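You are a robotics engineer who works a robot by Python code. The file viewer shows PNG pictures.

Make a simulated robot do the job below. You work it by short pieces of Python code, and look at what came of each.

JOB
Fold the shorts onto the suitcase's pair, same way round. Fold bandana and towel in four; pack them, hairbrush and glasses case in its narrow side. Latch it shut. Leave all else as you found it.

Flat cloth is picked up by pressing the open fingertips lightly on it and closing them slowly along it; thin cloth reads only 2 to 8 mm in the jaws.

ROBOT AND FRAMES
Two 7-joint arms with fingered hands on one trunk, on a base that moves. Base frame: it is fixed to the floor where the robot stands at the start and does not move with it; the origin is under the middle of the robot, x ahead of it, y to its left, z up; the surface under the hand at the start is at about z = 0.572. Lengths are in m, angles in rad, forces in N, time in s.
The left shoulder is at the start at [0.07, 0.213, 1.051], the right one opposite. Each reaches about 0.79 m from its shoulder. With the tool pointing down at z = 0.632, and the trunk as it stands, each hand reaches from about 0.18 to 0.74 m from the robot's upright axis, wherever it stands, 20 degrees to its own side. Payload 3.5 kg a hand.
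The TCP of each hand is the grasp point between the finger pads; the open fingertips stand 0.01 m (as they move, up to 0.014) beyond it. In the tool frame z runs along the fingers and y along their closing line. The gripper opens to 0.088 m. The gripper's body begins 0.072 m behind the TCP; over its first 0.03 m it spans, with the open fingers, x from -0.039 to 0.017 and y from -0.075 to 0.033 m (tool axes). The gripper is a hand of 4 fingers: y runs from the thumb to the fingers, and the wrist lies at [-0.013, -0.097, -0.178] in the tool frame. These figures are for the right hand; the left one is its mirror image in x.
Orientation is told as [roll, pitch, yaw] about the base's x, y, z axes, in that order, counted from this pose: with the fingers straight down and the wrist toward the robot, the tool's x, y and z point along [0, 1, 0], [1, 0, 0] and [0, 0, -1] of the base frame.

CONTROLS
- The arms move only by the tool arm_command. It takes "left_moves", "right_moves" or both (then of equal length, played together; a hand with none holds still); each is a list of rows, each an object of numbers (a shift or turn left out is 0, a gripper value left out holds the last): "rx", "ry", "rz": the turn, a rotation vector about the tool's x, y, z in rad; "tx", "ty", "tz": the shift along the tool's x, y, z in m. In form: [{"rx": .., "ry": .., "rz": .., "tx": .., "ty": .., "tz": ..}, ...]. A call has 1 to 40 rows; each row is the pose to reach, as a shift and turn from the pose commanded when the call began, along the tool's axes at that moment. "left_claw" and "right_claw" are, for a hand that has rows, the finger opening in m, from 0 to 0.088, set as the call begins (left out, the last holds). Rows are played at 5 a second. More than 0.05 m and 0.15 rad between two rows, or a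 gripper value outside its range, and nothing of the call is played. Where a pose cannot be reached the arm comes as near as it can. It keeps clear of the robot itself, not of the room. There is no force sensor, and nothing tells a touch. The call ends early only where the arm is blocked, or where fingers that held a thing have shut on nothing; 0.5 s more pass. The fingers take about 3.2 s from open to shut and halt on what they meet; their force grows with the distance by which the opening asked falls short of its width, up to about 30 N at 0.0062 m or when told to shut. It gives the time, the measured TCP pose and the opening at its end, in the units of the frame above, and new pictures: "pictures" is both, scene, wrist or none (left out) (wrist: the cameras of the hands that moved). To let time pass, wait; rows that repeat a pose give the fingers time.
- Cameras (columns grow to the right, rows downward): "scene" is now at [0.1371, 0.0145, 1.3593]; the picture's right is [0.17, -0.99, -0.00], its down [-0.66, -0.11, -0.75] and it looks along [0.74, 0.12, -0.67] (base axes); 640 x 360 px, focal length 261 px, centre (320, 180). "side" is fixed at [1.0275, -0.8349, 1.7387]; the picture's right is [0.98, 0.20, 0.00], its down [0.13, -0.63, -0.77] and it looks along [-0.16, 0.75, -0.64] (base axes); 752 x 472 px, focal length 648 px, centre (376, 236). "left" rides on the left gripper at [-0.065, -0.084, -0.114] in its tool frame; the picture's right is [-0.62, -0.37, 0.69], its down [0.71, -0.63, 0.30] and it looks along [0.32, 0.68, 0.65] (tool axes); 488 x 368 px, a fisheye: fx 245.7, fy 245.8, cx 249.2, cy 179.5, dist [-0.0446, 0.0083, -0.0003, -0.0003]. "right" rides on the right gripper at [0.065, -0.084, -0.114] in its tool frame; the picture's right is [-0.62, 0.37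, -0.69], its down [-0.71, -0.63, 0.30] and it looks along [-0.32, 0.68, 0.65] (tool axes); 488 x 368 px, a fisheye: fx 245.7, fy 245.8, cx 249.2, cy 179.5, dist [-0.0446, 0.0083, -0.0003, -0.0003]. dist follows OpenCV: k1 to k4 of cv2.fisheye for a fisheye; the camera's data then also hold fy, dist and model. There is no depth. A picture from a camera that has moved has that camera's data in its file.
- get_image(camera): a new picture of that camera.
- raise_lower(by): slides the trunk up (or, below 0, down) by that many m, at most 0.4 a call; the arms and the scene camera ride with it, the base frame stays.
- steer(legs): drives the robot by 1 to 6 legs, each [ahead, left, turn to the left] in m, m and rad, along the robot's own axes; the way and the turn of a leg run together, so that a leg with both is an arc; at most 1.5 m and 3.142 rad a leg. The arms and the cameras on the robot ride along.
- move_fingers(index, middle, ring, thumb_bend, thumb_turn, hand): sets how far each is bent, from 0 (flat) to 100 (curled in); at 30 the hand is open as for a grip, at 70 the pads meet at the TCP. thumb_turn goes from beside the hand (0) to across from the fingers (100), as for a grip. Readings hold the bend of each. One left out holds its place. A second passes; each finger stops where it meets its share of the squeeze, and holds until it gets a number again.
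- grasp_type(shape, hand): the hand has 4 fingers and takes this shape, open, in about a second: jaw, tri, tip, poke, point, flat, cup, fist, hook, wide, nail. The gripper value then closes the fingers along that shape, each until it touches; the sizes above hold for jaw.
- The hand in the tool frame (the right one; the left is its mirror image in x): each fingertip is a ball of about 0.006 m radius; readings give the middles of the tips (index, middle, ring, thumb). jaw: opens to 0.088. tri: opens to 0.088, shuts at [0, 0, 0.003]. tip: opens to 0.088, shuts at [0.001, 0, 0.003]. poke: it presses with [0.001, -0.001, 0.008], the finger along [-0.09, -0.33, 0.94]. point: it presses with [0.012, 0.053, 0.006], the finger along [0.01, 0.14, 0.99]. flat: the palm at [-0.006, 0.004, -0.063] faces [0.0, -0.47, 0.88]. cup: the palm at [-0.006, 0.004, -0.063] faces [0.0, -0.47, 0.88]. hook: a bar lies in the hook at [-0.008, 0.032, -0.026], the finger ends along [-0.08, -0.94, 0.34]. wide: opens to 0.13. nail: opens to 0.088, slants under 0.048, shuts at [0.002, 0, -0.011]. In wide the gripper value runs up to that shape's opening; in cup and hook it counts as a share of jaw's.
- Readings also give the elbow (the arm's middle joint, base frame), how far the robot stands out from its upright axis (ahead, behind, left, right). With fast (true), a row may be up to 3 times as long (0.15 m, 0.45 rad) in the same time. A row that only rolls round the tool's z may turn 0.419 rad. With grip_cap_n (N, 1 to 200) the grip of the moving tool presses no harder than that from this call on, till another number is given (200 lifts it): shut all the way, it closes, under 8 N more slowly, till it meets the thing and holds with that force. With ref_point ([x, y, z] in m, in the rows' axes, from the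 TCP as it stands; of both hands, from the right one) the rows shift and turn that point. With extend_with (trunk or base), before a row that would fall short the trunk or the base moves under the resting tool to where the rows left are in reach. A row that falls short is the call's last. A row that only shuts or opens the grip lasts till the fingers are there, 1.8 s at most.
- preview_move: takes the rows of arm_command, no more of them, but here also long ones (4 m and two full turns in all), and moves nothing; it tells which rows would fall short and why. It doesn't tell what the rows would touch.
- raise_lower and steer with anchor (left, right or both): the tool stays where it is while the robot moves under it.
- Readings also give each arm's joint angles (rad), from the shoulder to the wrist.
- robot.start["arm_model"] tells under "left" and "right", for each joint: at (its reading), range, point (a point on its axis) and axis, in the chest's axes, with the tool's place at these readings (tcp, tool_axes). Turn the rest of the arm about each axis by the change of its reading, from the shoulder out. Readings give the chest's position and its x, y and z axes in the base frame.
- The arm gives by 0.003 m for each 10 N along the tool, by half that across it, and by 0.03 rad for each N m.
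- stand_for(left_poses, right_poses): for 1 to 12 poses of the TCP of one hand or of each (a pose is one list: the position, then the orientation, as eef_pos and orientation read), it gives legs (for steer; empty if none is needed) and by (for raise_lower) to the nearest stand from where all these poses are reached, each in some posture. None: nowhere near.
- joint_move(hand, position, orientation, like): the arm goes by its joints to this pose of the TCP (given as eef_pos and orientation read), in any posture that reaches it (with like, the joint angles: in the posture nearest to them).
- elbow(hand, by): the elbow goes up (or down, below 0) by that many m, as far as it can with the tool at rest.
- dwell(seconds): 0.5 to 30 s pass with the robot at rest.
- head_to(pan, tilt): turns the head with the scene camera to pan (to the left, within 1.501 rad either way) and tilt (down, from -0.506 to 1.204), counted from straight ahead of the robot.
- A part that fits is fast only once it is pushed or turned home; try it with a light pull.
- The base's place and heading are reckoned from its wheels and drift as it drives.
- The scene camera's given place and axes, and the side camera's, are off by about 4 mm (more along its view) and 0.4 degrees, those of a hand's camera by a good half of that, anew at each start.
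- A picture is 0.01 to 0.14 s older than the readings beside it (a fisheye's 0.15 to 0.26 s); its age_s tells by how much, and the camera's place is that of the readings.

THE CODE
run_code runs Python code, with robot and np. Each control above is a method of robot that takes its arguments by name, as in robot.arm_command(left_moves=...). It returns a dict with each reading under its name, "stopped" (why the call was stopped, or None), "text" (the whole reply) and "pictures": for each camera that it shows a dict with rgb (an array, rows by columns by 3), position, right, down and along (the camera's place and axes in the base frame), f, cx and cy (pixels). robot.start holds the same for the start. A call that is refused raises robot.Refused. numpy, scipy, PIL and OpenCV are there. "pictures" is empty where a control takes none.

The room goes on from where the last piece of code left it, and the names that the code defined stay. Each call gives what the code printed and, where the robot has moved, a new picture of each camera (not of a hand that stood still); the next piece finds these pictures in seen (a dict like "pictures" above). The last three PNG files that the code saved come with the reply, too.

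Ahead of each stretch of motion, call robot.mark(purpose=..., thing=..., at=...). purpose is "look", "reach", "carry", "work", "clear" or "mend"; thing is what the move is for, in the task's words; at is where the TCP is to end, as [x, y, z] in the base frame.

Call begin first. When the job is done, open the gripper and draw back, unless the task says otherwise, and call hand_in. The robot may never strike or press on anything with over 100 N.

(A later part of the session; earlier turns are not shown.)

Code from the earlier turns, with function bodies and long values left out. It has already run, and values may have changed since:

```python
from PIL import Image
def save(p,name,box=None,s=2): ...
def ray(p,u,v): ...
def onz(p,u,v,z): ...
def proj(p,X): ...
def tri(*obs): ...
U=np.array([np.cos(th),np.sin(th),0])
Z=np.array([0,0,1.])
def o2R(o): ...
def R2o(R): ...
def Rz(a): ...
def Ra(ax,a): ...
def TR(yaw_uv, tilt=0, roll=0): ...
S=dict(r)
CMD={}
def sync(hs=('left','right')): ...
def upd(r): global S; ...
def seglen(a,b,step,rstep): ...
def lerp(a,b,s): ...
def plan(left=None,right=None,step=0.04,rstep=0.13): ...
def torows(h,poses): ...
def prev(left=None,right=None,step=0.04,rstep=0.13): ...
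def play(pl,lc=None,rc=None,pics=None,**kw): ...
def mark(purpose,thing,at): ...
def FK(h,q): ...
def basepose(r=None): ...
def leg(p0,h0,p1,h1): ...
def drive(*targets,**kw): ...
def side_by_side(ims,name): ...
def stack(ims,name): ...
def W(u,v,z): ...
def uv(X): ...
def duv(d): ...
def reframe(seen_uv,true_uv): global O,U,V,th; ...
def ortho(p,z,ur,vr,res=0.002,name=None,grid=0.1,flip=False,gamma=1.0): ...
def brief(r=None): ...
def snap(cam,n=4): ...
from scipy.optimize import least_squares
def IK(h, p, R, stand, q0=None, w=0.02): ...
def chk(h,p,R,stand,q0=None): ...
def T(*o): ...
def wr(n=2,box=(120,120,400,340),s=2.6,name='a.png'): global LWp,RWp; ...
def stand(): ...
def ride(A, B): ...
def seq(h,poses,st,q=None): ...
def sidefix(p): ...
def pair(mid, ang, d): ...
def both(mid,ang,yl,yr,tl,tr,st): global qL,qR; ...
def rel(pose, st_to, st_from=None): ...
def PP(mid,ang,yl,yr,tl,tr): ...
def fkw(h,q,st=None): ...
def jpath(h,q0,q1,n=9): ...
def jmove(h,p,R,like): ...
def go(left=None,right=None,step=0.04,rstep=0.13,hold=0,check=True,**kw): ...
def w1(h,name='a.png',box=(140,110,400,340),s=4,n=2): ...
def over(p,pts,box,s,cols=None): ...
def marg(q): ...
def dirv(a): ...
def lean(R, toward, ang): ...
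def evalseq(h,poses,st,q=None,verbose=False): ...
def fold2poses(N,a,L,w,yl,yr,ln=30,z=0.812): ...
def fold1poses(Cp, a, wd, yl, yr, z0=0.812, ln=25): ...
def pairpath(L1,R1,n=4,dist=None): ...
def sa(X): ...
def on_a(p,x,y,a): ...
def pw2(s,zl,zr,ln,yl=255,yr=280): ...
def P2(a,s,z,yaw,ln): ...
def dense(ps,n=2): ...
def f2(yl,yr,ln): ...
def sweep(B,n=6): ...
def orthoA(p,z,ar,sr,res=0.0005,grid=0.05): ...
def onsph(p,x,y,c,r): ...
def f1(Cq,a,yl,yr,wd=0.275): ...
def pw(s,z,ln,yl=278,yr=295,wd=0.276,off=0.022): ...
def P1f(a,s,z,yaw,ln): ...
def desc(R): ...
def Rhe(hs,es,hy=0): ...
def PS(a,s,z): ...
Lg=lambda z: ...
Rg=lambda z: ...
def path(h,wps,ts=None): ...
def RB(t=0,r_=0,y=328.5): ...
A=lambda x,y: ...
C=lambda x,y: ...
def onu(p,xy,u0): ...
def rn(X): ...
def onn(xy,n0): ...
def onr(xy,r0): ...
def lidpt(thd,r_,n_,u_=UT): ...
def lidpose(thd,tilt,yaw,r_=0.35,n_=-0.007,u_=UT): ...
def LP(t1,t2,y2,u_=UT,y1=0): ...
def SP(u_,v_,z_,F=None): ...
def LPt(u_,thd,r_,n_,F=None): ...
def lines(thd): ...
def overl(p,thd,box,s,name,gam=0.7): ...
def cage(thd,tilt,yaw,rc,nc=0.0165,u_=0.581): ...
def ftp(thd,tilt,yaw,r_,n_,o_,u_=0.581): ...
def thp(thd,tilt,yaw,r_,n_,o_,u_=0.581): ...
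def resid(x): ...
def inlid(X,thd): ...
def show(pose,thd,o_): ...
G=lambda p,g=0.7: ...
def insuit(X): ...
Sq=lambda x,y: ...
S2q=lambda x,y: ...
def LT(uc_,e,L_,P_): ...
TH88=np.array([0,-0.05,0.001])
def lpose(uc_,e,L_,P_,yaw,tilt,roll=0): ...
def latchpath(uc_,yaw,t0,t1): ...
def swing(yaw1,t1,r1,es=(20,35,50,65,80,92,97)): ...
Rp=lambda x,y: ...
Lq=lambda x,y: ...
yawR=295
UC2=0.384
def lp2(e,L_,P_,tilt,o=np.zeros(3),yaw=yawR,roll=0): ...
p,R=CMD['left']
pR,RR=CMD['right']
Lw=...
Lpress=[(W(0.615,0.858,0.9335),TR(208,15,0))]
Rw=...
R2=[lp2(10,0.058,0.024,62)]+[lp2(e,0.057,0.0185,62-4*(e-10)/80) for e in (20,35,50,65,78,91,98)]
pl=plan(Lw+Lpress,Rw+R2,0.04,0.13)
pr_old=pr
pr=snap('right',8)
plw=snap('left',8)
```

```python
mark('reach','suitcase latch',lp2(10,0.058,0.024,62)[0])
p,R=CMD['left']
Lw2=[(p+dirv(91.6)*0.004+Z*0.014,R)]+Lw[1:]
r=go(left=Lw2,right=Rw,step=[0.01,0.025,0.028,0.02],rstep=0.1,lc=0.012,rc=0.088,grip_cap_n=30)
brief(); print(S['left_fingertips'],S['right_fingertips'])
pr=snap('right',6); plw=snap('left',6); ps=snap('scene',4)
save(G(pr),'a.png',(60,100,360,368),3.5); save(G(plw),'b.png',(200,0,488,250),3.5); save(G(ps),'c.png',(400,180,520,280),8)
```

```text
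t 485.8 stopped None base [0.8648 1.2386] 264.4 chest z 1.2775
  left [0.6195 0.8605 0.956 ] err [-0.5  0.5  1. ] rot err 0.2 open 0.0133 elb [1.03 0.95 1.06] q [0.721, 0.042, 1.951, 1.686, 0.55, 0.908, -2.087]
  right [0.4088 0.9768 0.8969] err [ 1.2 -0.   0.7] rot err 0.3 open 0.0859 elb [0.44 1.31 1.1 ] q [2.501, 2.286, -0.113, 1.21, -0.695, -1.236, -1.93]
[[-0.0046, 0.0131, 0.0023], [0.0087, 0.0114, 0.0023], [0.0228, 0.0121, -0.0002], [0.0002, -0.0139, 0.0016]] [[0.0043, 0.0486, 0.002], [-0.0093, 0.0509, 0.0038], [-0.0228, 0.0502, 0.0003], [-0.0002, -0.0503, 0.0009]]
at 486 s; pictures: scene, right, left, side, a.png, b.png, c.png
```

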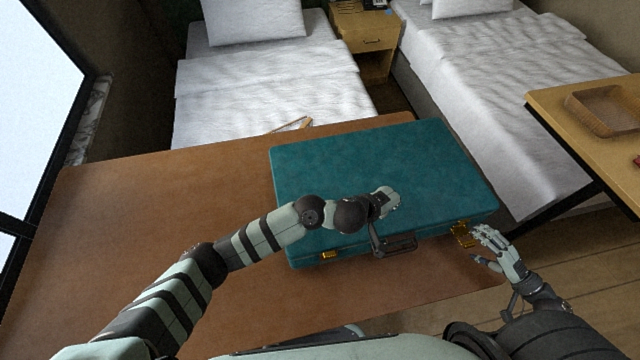

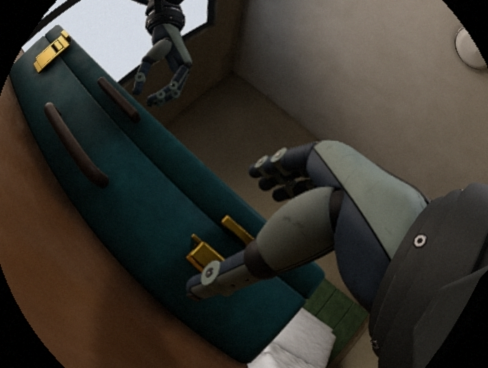

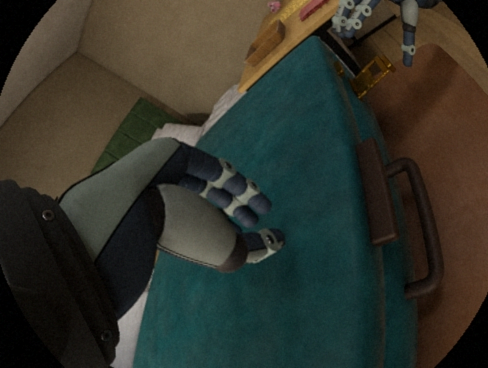

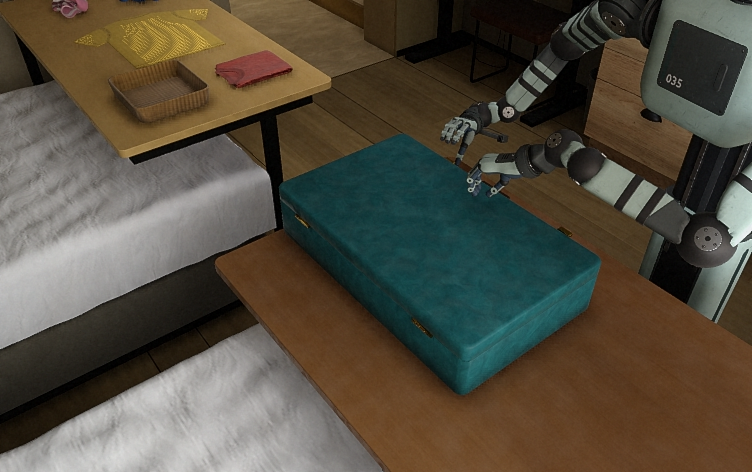

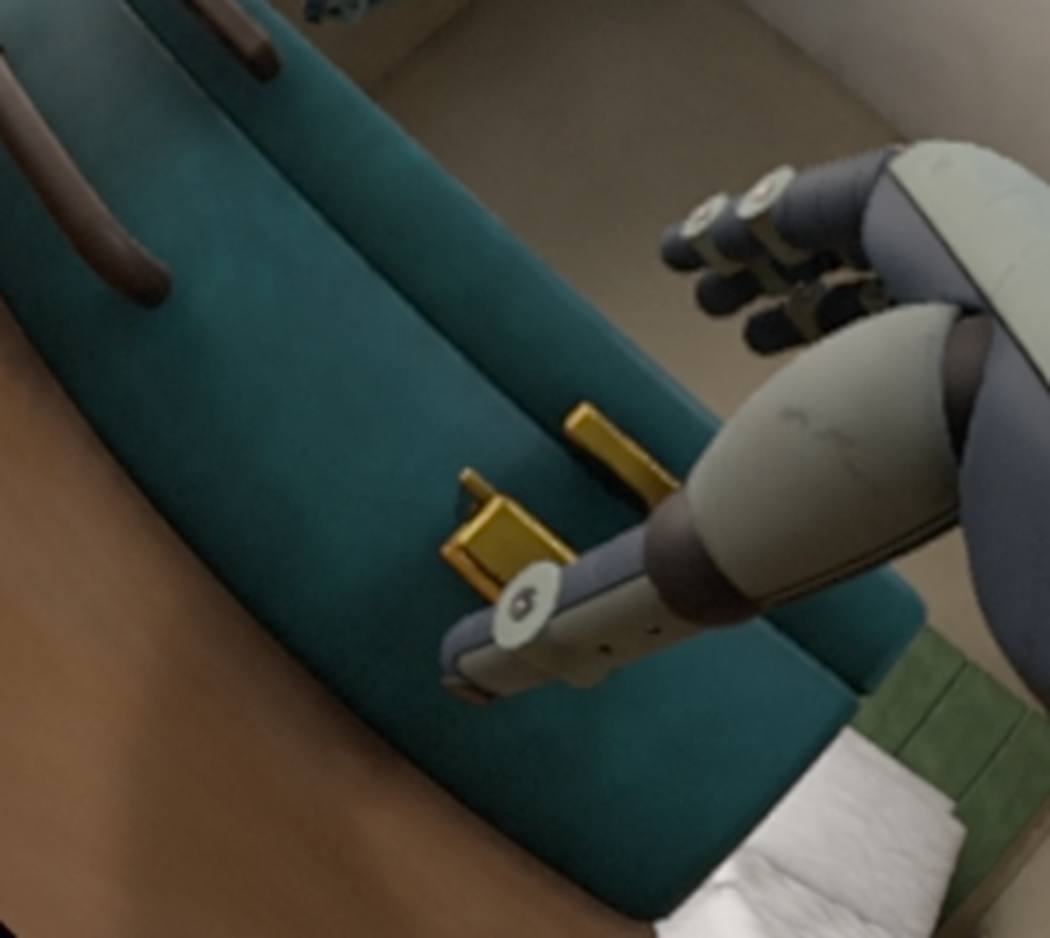

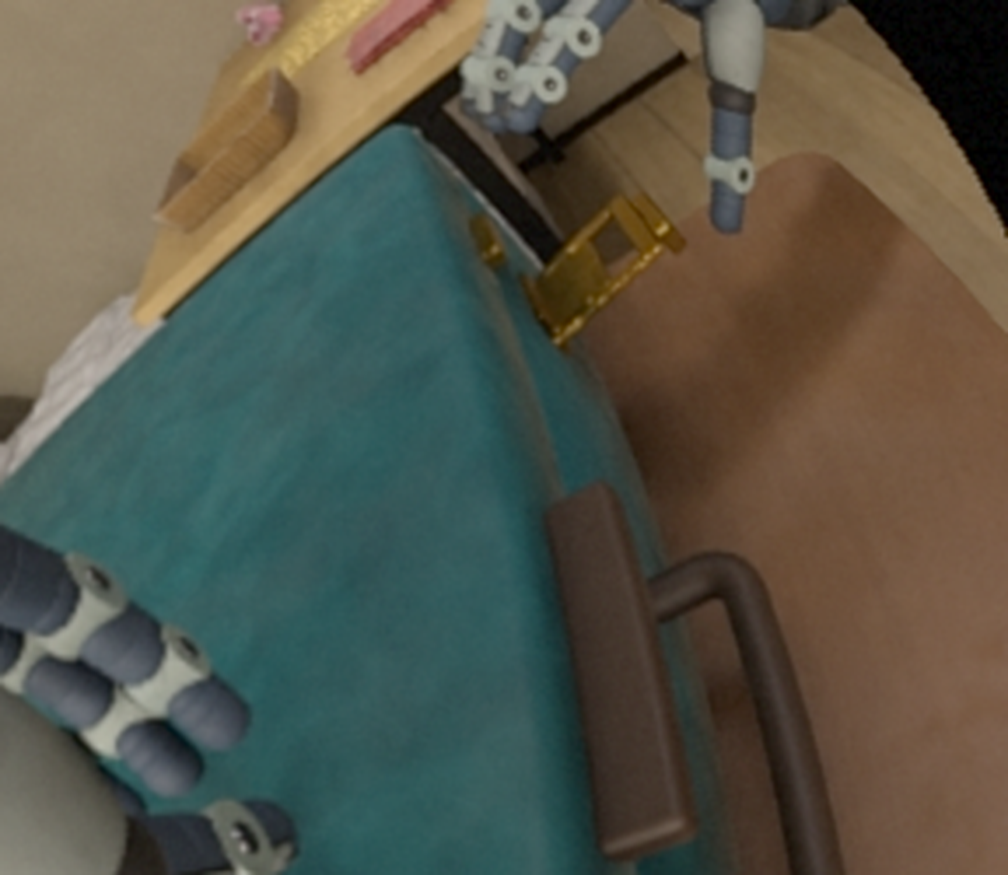

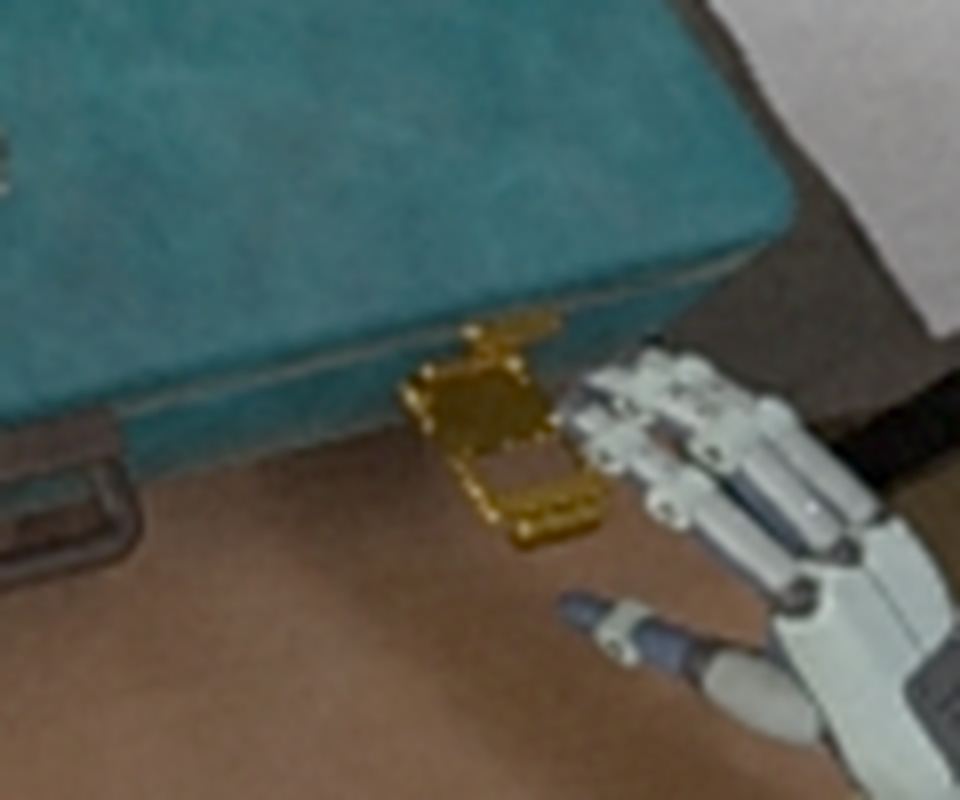

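```python
Rp=lambda x,y:(pr,60+x/3.5-0.5,100+y/3.5-0.5); Lq=lambda x,y:(plw,200+x/3.5-0.5,y/3.5-0.5); Sq=lambda x,y:(ps,400+x/8-0.5,180+y/8-0.5)
print('nominal thumb',insuit(CMD['right'][0]+CMD['right'][1]@TH88).round(4))
for n,o in dict(thumb=(Rp(475,662),Lq(728,218)),thumb_s=(Rp(475,662),Sq(578,608)),lip_top_p=(Rp(503,497),Lq(674,228)),lip_top_p_s=(Rp(503,497),Sq(520,532)),lip_bot_p=(Rp(462,545),Lq(686,243)),catch_p=(Rp(585,405),Lq(497,250)),catch_p_s=(Rp(585,405),Sq(470,335))).items():
    X,e=tri(*o); print(n,insuit(X).round(4),np.round(e,4))
```

```text
nominal thumb [0.384  1.0099 0.8511]
thumb [0.3875 1.0091 0.8499] [0.0006 0.0006]
thumb_s [0.3846 1.0059 0.8513] [0.0027 0.0027]
lip_top_p [0.4031 0.9864 0.8711] [0.0021 0.0021]
lip_top_p_s [0.4015 0.9815 0.8732] [0.0007 0.0007]
lip_bot_p [0.4018 0.9872 0.8607] [0.0007 0.0007]
catch_p [0.4042 0.9277 0.9026] [0.0006 0.0006]
catch_p_s [0.403  0.9218 0.9046] [0.0012 0.0012]
at 486 s; pictures: none, as the robot has not moved
```

```python
o2=Z*0.003+dirv(91.6)*0.001
mark('work','suitcase latch',lp2(97,0.057,0.0185,58,o2)[0])
r=go(left=[(W(0.617,0.858,0.933),TR(208,10,0))],right=[lp2(10,0.058,0.025,62,o2)],step=0.008)
brief()
r=go(right=[lp2(e,0.057,0.0185,62-4*(e-10)/80,o2) for e in (20,35,50,65,78)],step=0.008)
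brief(); print(S['left_fingertips'],S['right_fingertips'])
pr=snap('right',6); plw=snap('left',6)
save(G(pr),'a.png',(100,210,300,368),5); save(G(plw),'b.png',(300,0,440,120),7)
```

```text
t 487.6 stopped None base [0.8648 1.2386] 264.4 chest z 1.2784
  left [0.6171 0.8593 0.9416] err [0.1 1.3 8.6] rot err 0.1 open 0.0133 elb [1.01 0.95 1.06] q [0.719, -0.031, 2.004, 1.571, 0.672, 0.927, -2.059]
  right [0.41   0.9515 0.8943] err [1.7 0.1 0.7] rot err 0.3 open 0.0797 elb [0.43 1.29 1.1 ] q [2.604, 2.278, -0.175, 1.171, -0.649, -1.208, -1.951]
t 490.5 stopped None base [0.8648 1.2386] 264.4 chest z 1.2784
  left [0.617  0.8589 0.9416] err [-0.   0.9  8.6] rot err 0.1 open 0.0139 elb [1.01 0.95 1.06] q [0.719, -0.031, 2.004, 1.571, 0.672, 0.927, -2.059]
  right [0.4122 0.9171 0.9594] err [ 1.9 -0.5  0.8] rot err 0.3 open 0.0809 elb [0.39 1.29 1.16] q [2.384, 2.042, -0.082, 1.492, -0.714, -0.911, -1.897]
[[-0.0046, 0.0131, 0.0023], [0.0087, 0.0114, 0.0023], [0.0228, 0.0121, -0.0002], [0.0, -0.0124, 0.0021]] [[0.0043, 0.0486, 0.002], [-0.0093, 0.0509, 0.0038], [-0.0228, 0.0502, 0.0003], [0.0004, -0.0493, 0.0004]]
at 491 s; pictures: scene, right, left, side, a.png, b.png
```

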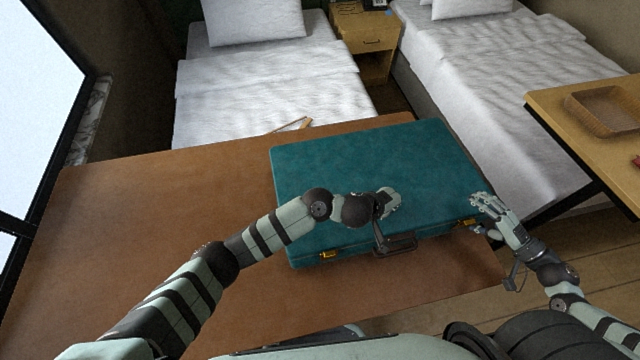

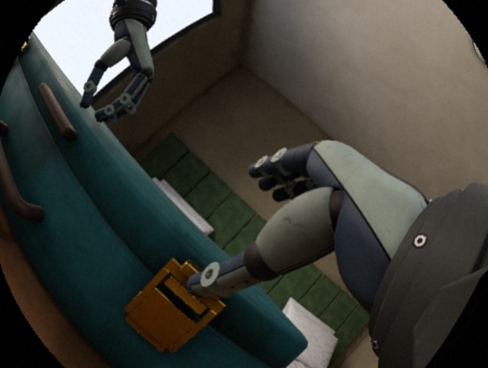

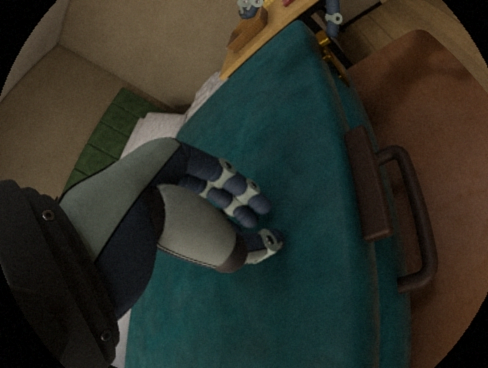

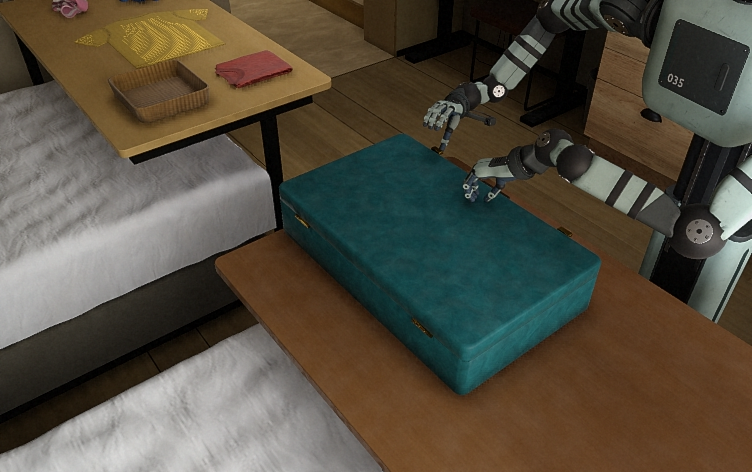

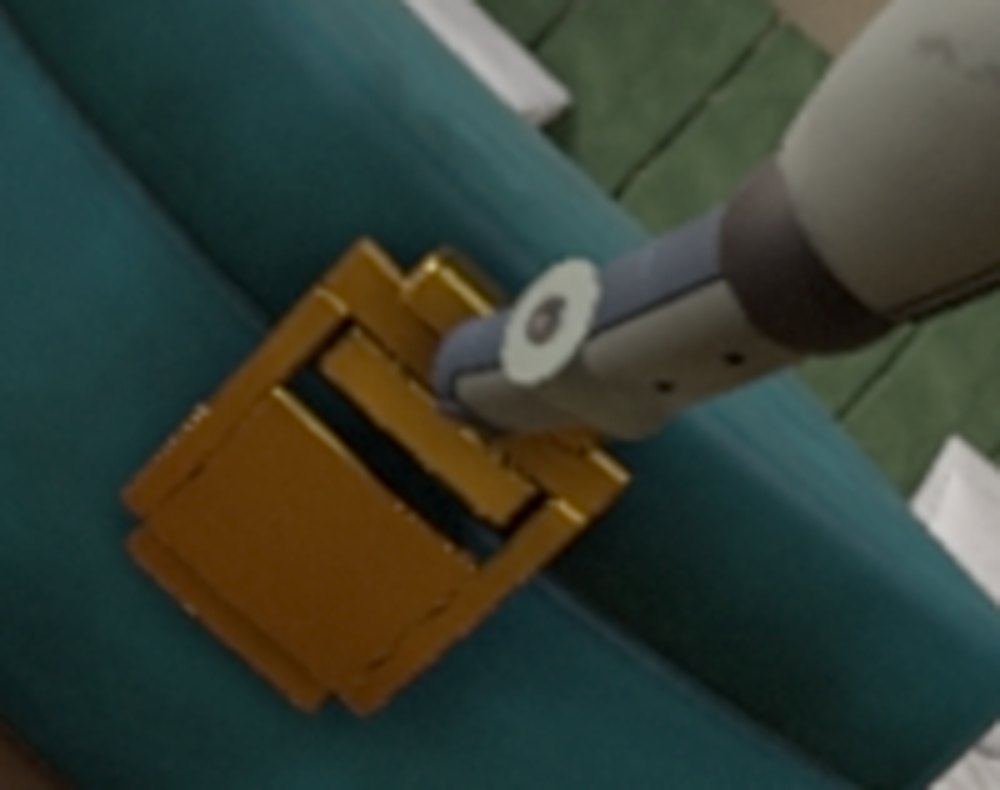

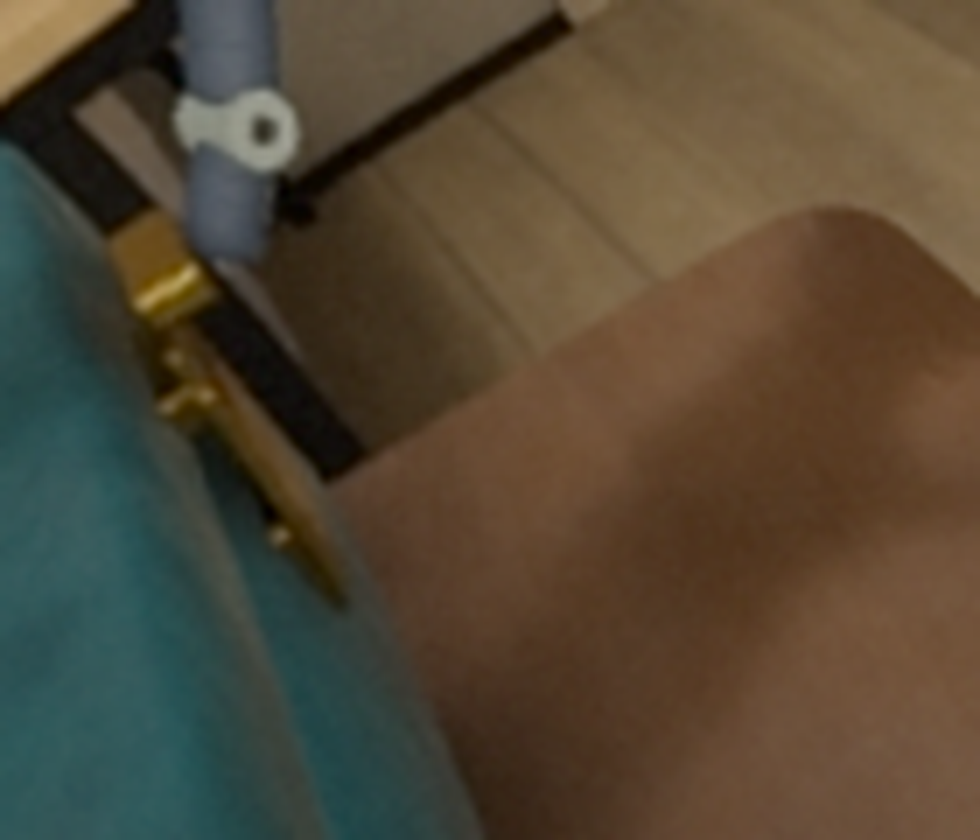

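```python
plw_old=plw
P=[lp2(85,0.057,0.0185,58,o2),lp2(91,0.057,0.0185,58,o2)]
P.append((P[-1][0]+dirv(271.6)*0.004+Z*0.0005,P[-1][1]))
r=go(right=P,step=[0.0035,0.003,0.002])
brief(); print(S['right_fingertips'])
pr=snap('right',8); plw=snap('left',8)
save(G(pr),'a.png',(100,210,300,368),5)
side_by_side([Image.fromarray(G(x)).crop((300,10,370,95)).resize((700,850),Image.LANCZOS) for x in (plw_old,plw)],'b.png')
```

```text
t 492.9 stopped None base [0.8648 1.2386] 264.4 chest z 1.2781
  left [0.6169 0.8598 0.9414] err [-0.1  1.8  8.4] rot err 0.1 open 0.0139 elb [1.01 0.95 1.06] q [0.719, -0.03, 2.002, 1.571, 0.668, 0.925, -2.063]
  right [0.4122 0.9061 0.9638] err [ 1.3  5.4 -0.4] rot err 1.0 open 0.0859 elb [0.39 1.28 1.17] q [2.393, 2.004, -0.086, 1.517, -0.689, -0.857, -1.887]
[[0.0043, 0.0486, 0.002], [-0.0093, 0.0509, 0.0038], [-0.0228, 0.0502, 0.0003], [0.0024, -0.0548, 0.0001]]
at 493 s; pictures: scene, right, side, a.png, b.png
```

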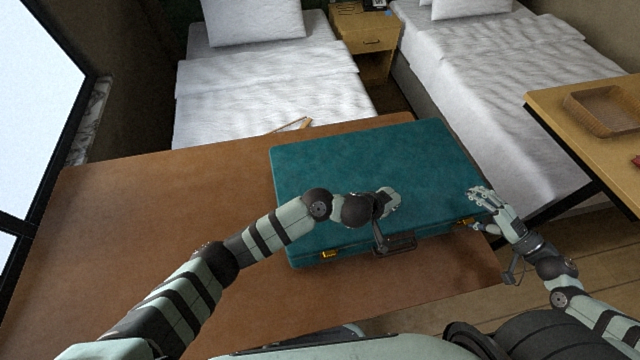

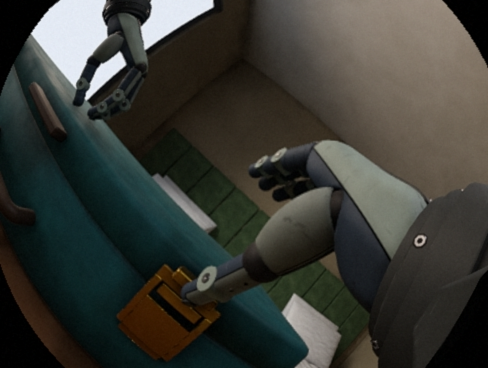

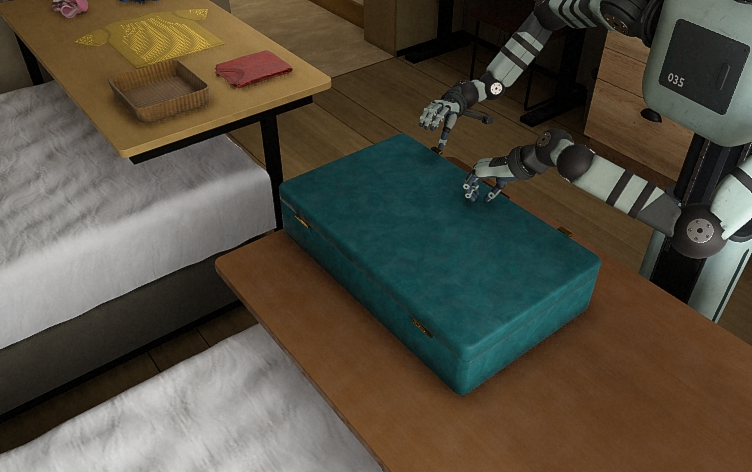

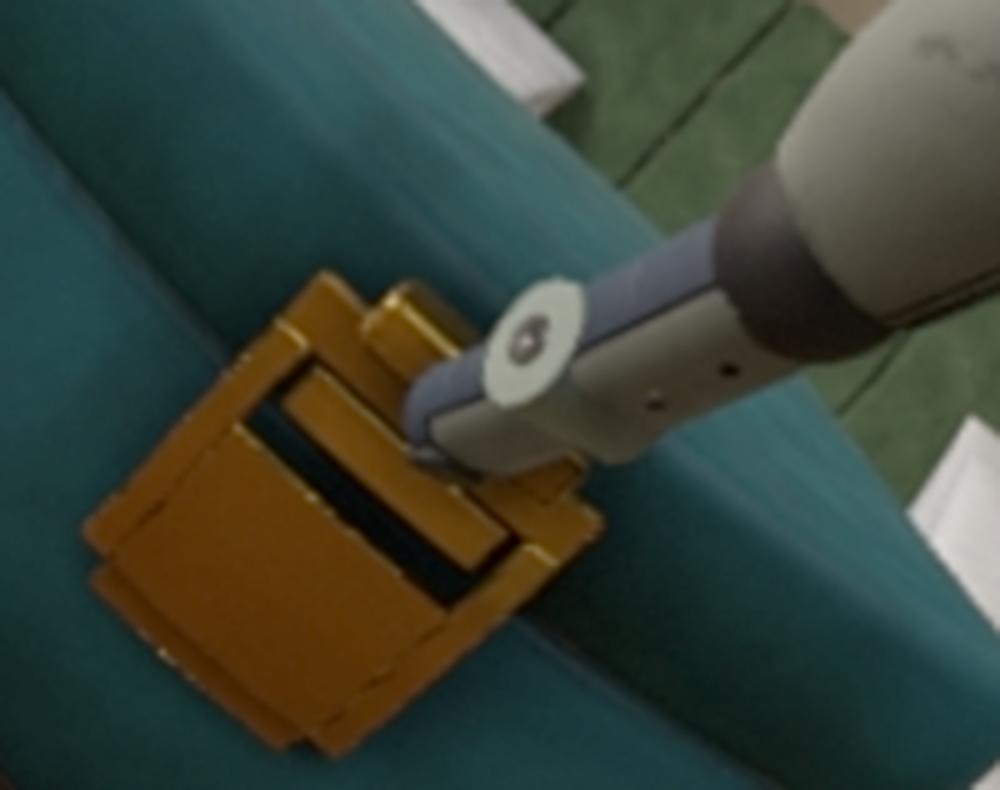

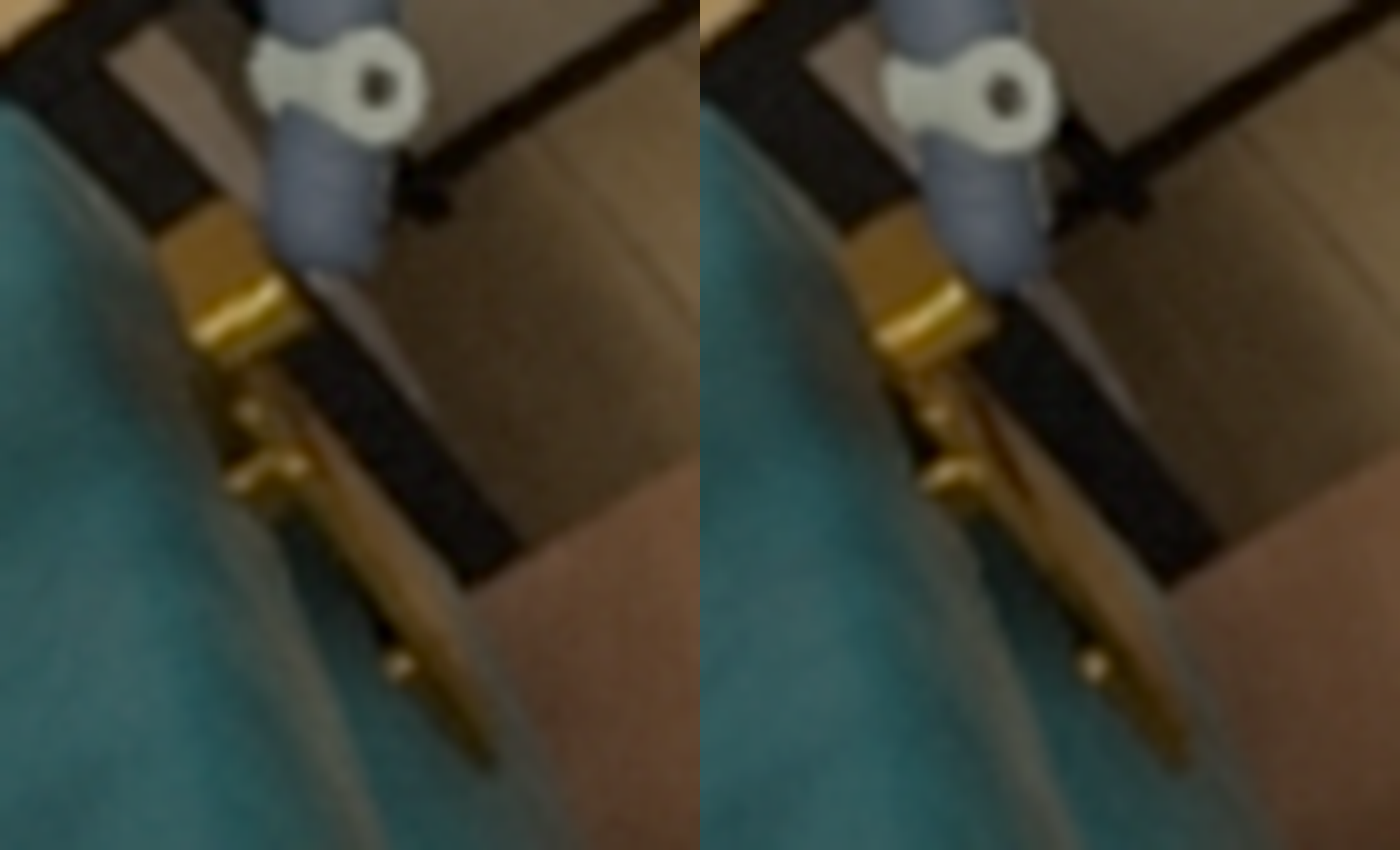

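```python
pr=snap('right',10); plw=snap('left',12)
Rp=lambda x,y:(pr,100+x/5-0.5,210+y/5-0.5); Lq=lambda x,y:(plw,300+(x-700)/10-0.5,10+y/10-0.5)
for n,o in dict(top_p=(Rp(326,274),Lq(935,415)),bot_p=(Rp(84,533),Lq(1185,760)),lip=(Rp(398,292),Lq(958,290)),catch=(Rp(318,369),Lq(972,462)),rodjoint=(Rp(277,322),Lq(972,462))).items():
    X,e=tri(*o); print(n,insuit(X).round(4),np.round(e,4))
# single-view fit of the loop's angle, with sizes taken from the first latch
def fit(p,obs,u0):
    def f(x):
        uc_,v0,z0,e=x; a=np.radians(e); P=[]
        for (du,L_,P_,fixed),_xy in obs:
            P.append(SP(uc_+du,v0+P_,z0+L_) if fixed else SP(uc_+du,v0+L_*np.cos(a)+P_*np.sin(a),z0+L_*np.sin(a)-P_*np.cos(a)))
        return (np.array(proj(p,np.array(P))).reshape(-1,2)-np.array([o[1] for o in obs])).ravel()
    s=least_squares(f,[u0,0.922,0.86,88]); return s.x.round(4),f(s.x).round(1)
xy=lambda x,y:Rp(x,y)[1:]
print(fit(pr,[((0.023,0.053,0.002,0),xy(326,272)),((-0.023,0.053,0.002,0),xy(604,520)),((0.023,-0.0035,0.002,0),xy(82,533)),((-0.023,-0.0035,0.002,0),xy(335,757)),((0.018,0.028,0.002,0),xy(238,426)),((-0.018,0.028,0.002,0),xy(446,606)),
 ((0.016,0.0433,0.004,1),xy(318,366)),((-0.016,0.0433,0.004,1),xy(508,533)),((0.016,0.0357,0.004,1),xy(284,404)),((-0.016,0.0357,0.004,1),xy(472,572))],0.386))
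save(G(pr),'a.png',(105,250,235,368),8); save(G(plw),'b.png',(305,20,360,92),13)
```

```text
top_p [0.4099 0.9287 0.9131] [0.0006 0.0006]
bot_p [0.4101 0.9233 0.8552] [0.0011 0.0011]
lip [0.4021 0.94   0.9206] [0.0008 0.0008]
catch [0.4029 0.9268 0.9022] [0.0009 0.0009]
rodjoint [0.4098 0.9283 0.9046] [0.0003 0.0003]
(array([ 0.3868,  0.9208,  0.8596, 89.2332]), array([ 0.6,  0.2, -0.3, -0.3,  0.1, -0.3, -0.1, -0.4, -0.1, -0.1,  0.1,  1.1,  0.1, -0.2,  0.3,  0.5, -0.5, -0.3, -0.2, -0.1]))
at 493 s; pictures: a.png, b.png
```

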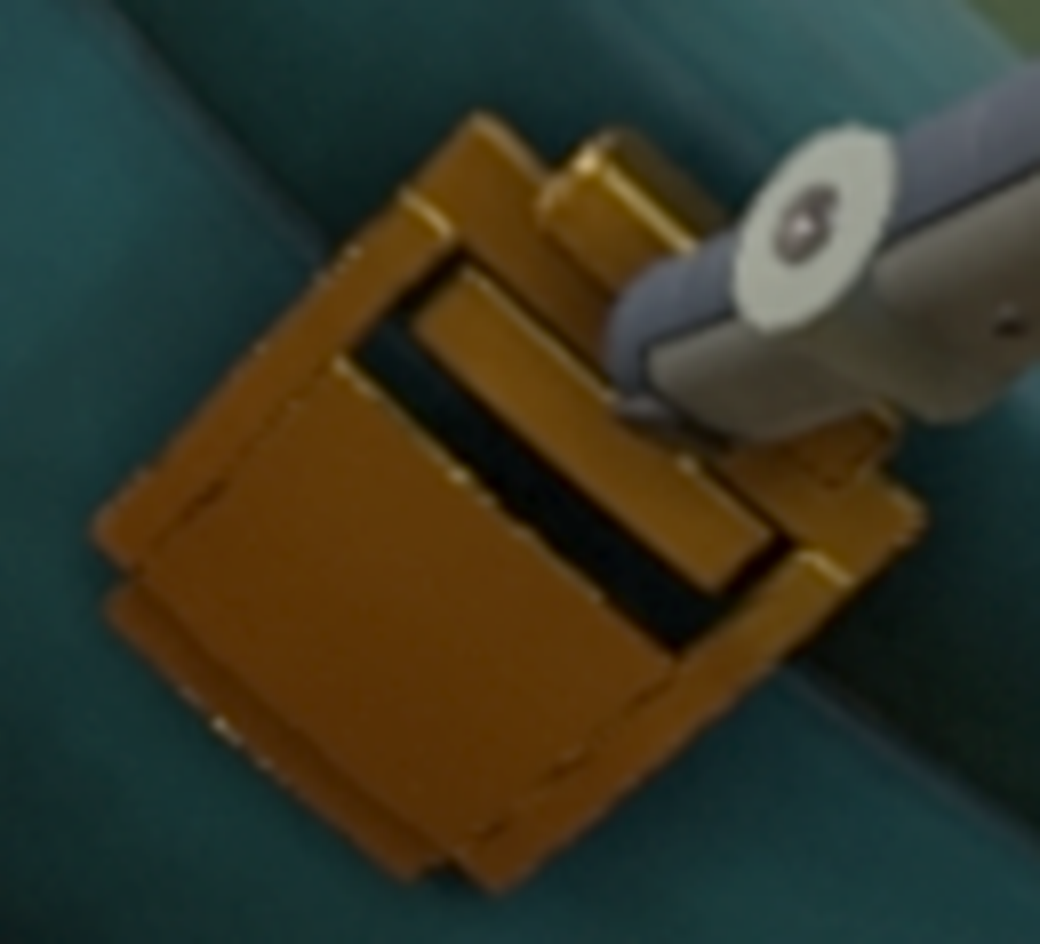

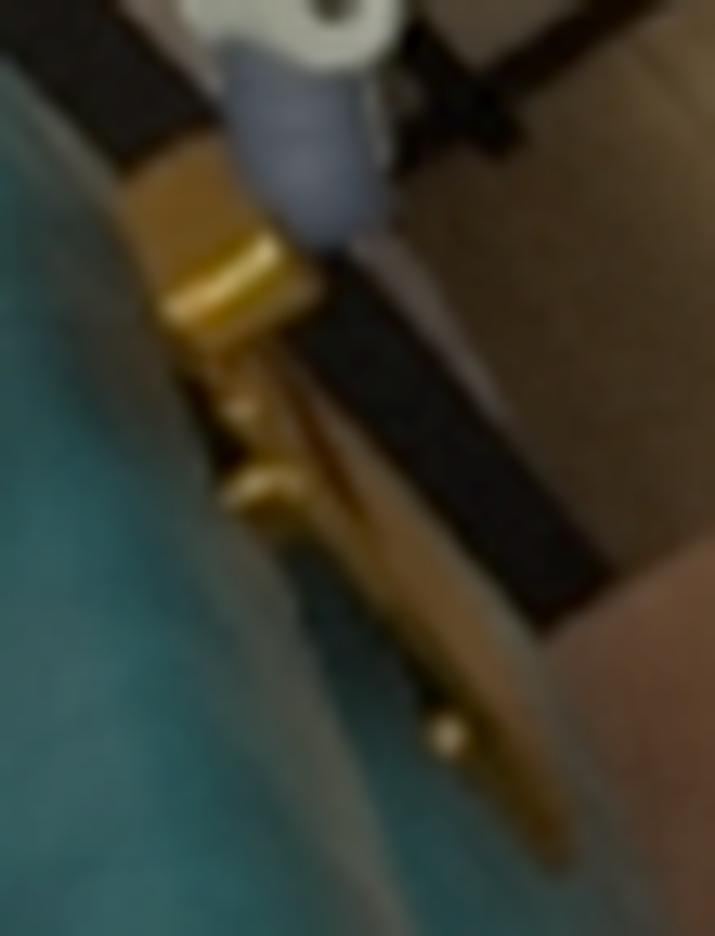

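```python
plw_old=plw; pr_old=pr
p,R=CMD['right']
r=go(right=[(p+dirv(271.6)*0.005+Z*0.001,R)],step=0.002)
brief(); print(S['right_fingertips'])
pr=snap('right',10); plw=snap('left',10)
save(G(pr),'a.png',(105,250,235,368),8)
side_by_side([Image.fromarray(G(x)).crop((300,10,370,95)).resize((700,850),Image.LANCZOS) for x in (plw_old,plw)],'b.png')
```

```text
t 494.0 stopped None base [0.8648 1.2386] 264.4 chest z 1.2784
  left [0.6176 0.86   0.9416] err [0.6 2.  8.6] rot err 0.2 open 0.013 elb [1.01 0.95 1.06] q [0.719, -0.028, 2.002, 1.571, 0.667, 0.923, -2.063]
  right [0.412  0.9034 0.964 ] err [ 0.9  7.7 -1.2] rot err 1.6 open 0.0859 elb [0.39 1.28 1.17] q [2.4, 1.995, -0.089, 1.518, -0.679, -0.843, -1.883]
[[0.0043, 0.0486, 0.002], [-0.0093, 0.0509, 0.0038], [-0.0228, 0.0502, 0.0003], [0.0023, -0.0539, 0.0003]]
at 494 s; pictures: scene, side, a.png, b.png
```

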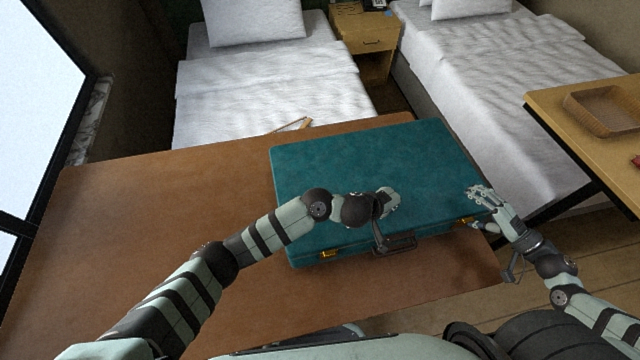

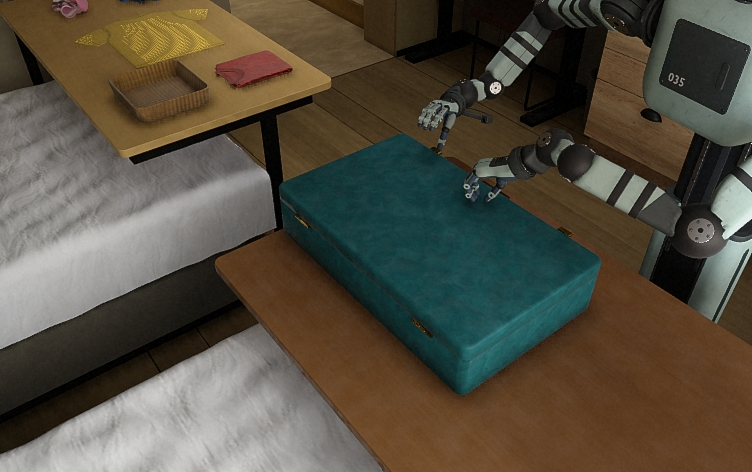

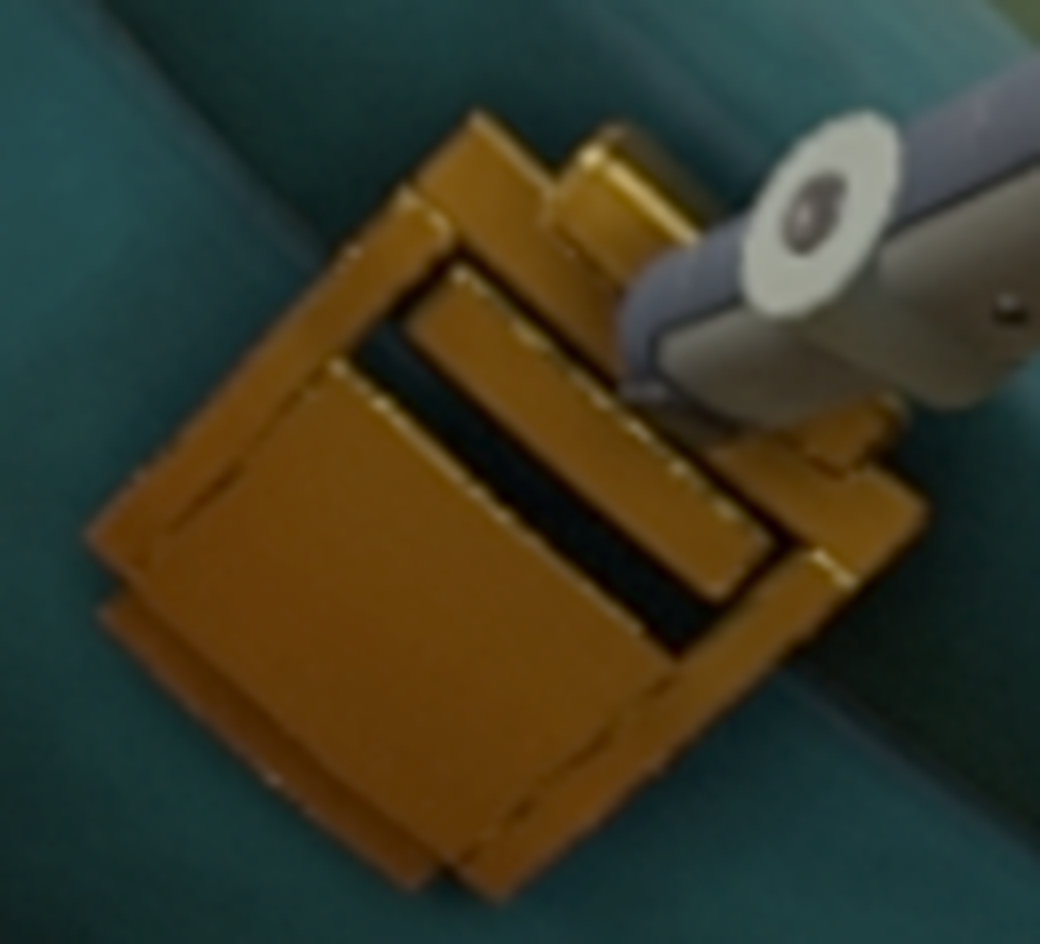

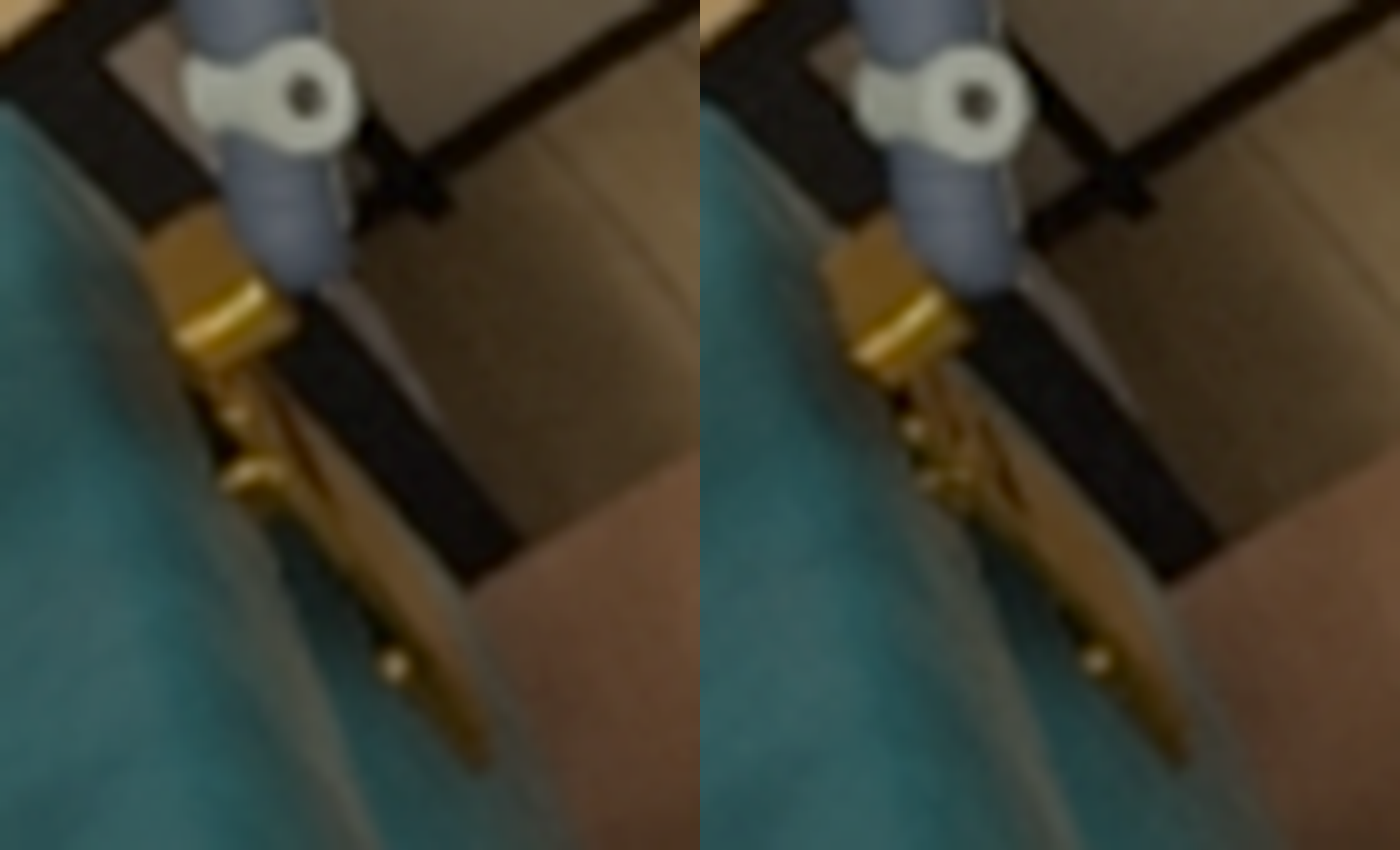

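```python
plw_old=plw
p,R=CMD['right']
mark('clear','suitcase latch',p+dirv(91.6)*0.04)
r=go(right=[(p+dirv(91.6)*0.016,R),(p+dirv(91.6)*0.04+Z*0.008,R)],step=[0.008,0.016])
brief()
pr=snap('right',10); plw=snap('left',10)
save(G(pr),'a.png',(120,240,260,368),7)
side_by_side([Image.fromarray(G(x)).crop((300,10,370,95)).resize((700,850),Image.LANCZOS) for x in (plw_old,plw)],'b.png')
```

```text
t 495.3 stopped None base [0.8648 1.2384] 264.4 chest z 1.2777
  left [0.617  0.8576 0.942 ] err [-0.  -0.4  9. ] rot err 0.2 open 0.0143 elb [1.01 0.95 1.06] q [0.719, -0.031, 2.007, 1.573, 0.677, 0.927, -2.059]
  right [0.4115 0.9346 0.9742] err [ 1.5 -1.1  1. ] rot err 0.1 open 0.0806 elb [0.39 1.3  1.18] q [2.204, 2.018, 0.045, 1.567, -0.757, -0.899, -1.873]
at 498 s; pictures: scene, right, side, a.png, b.png
```

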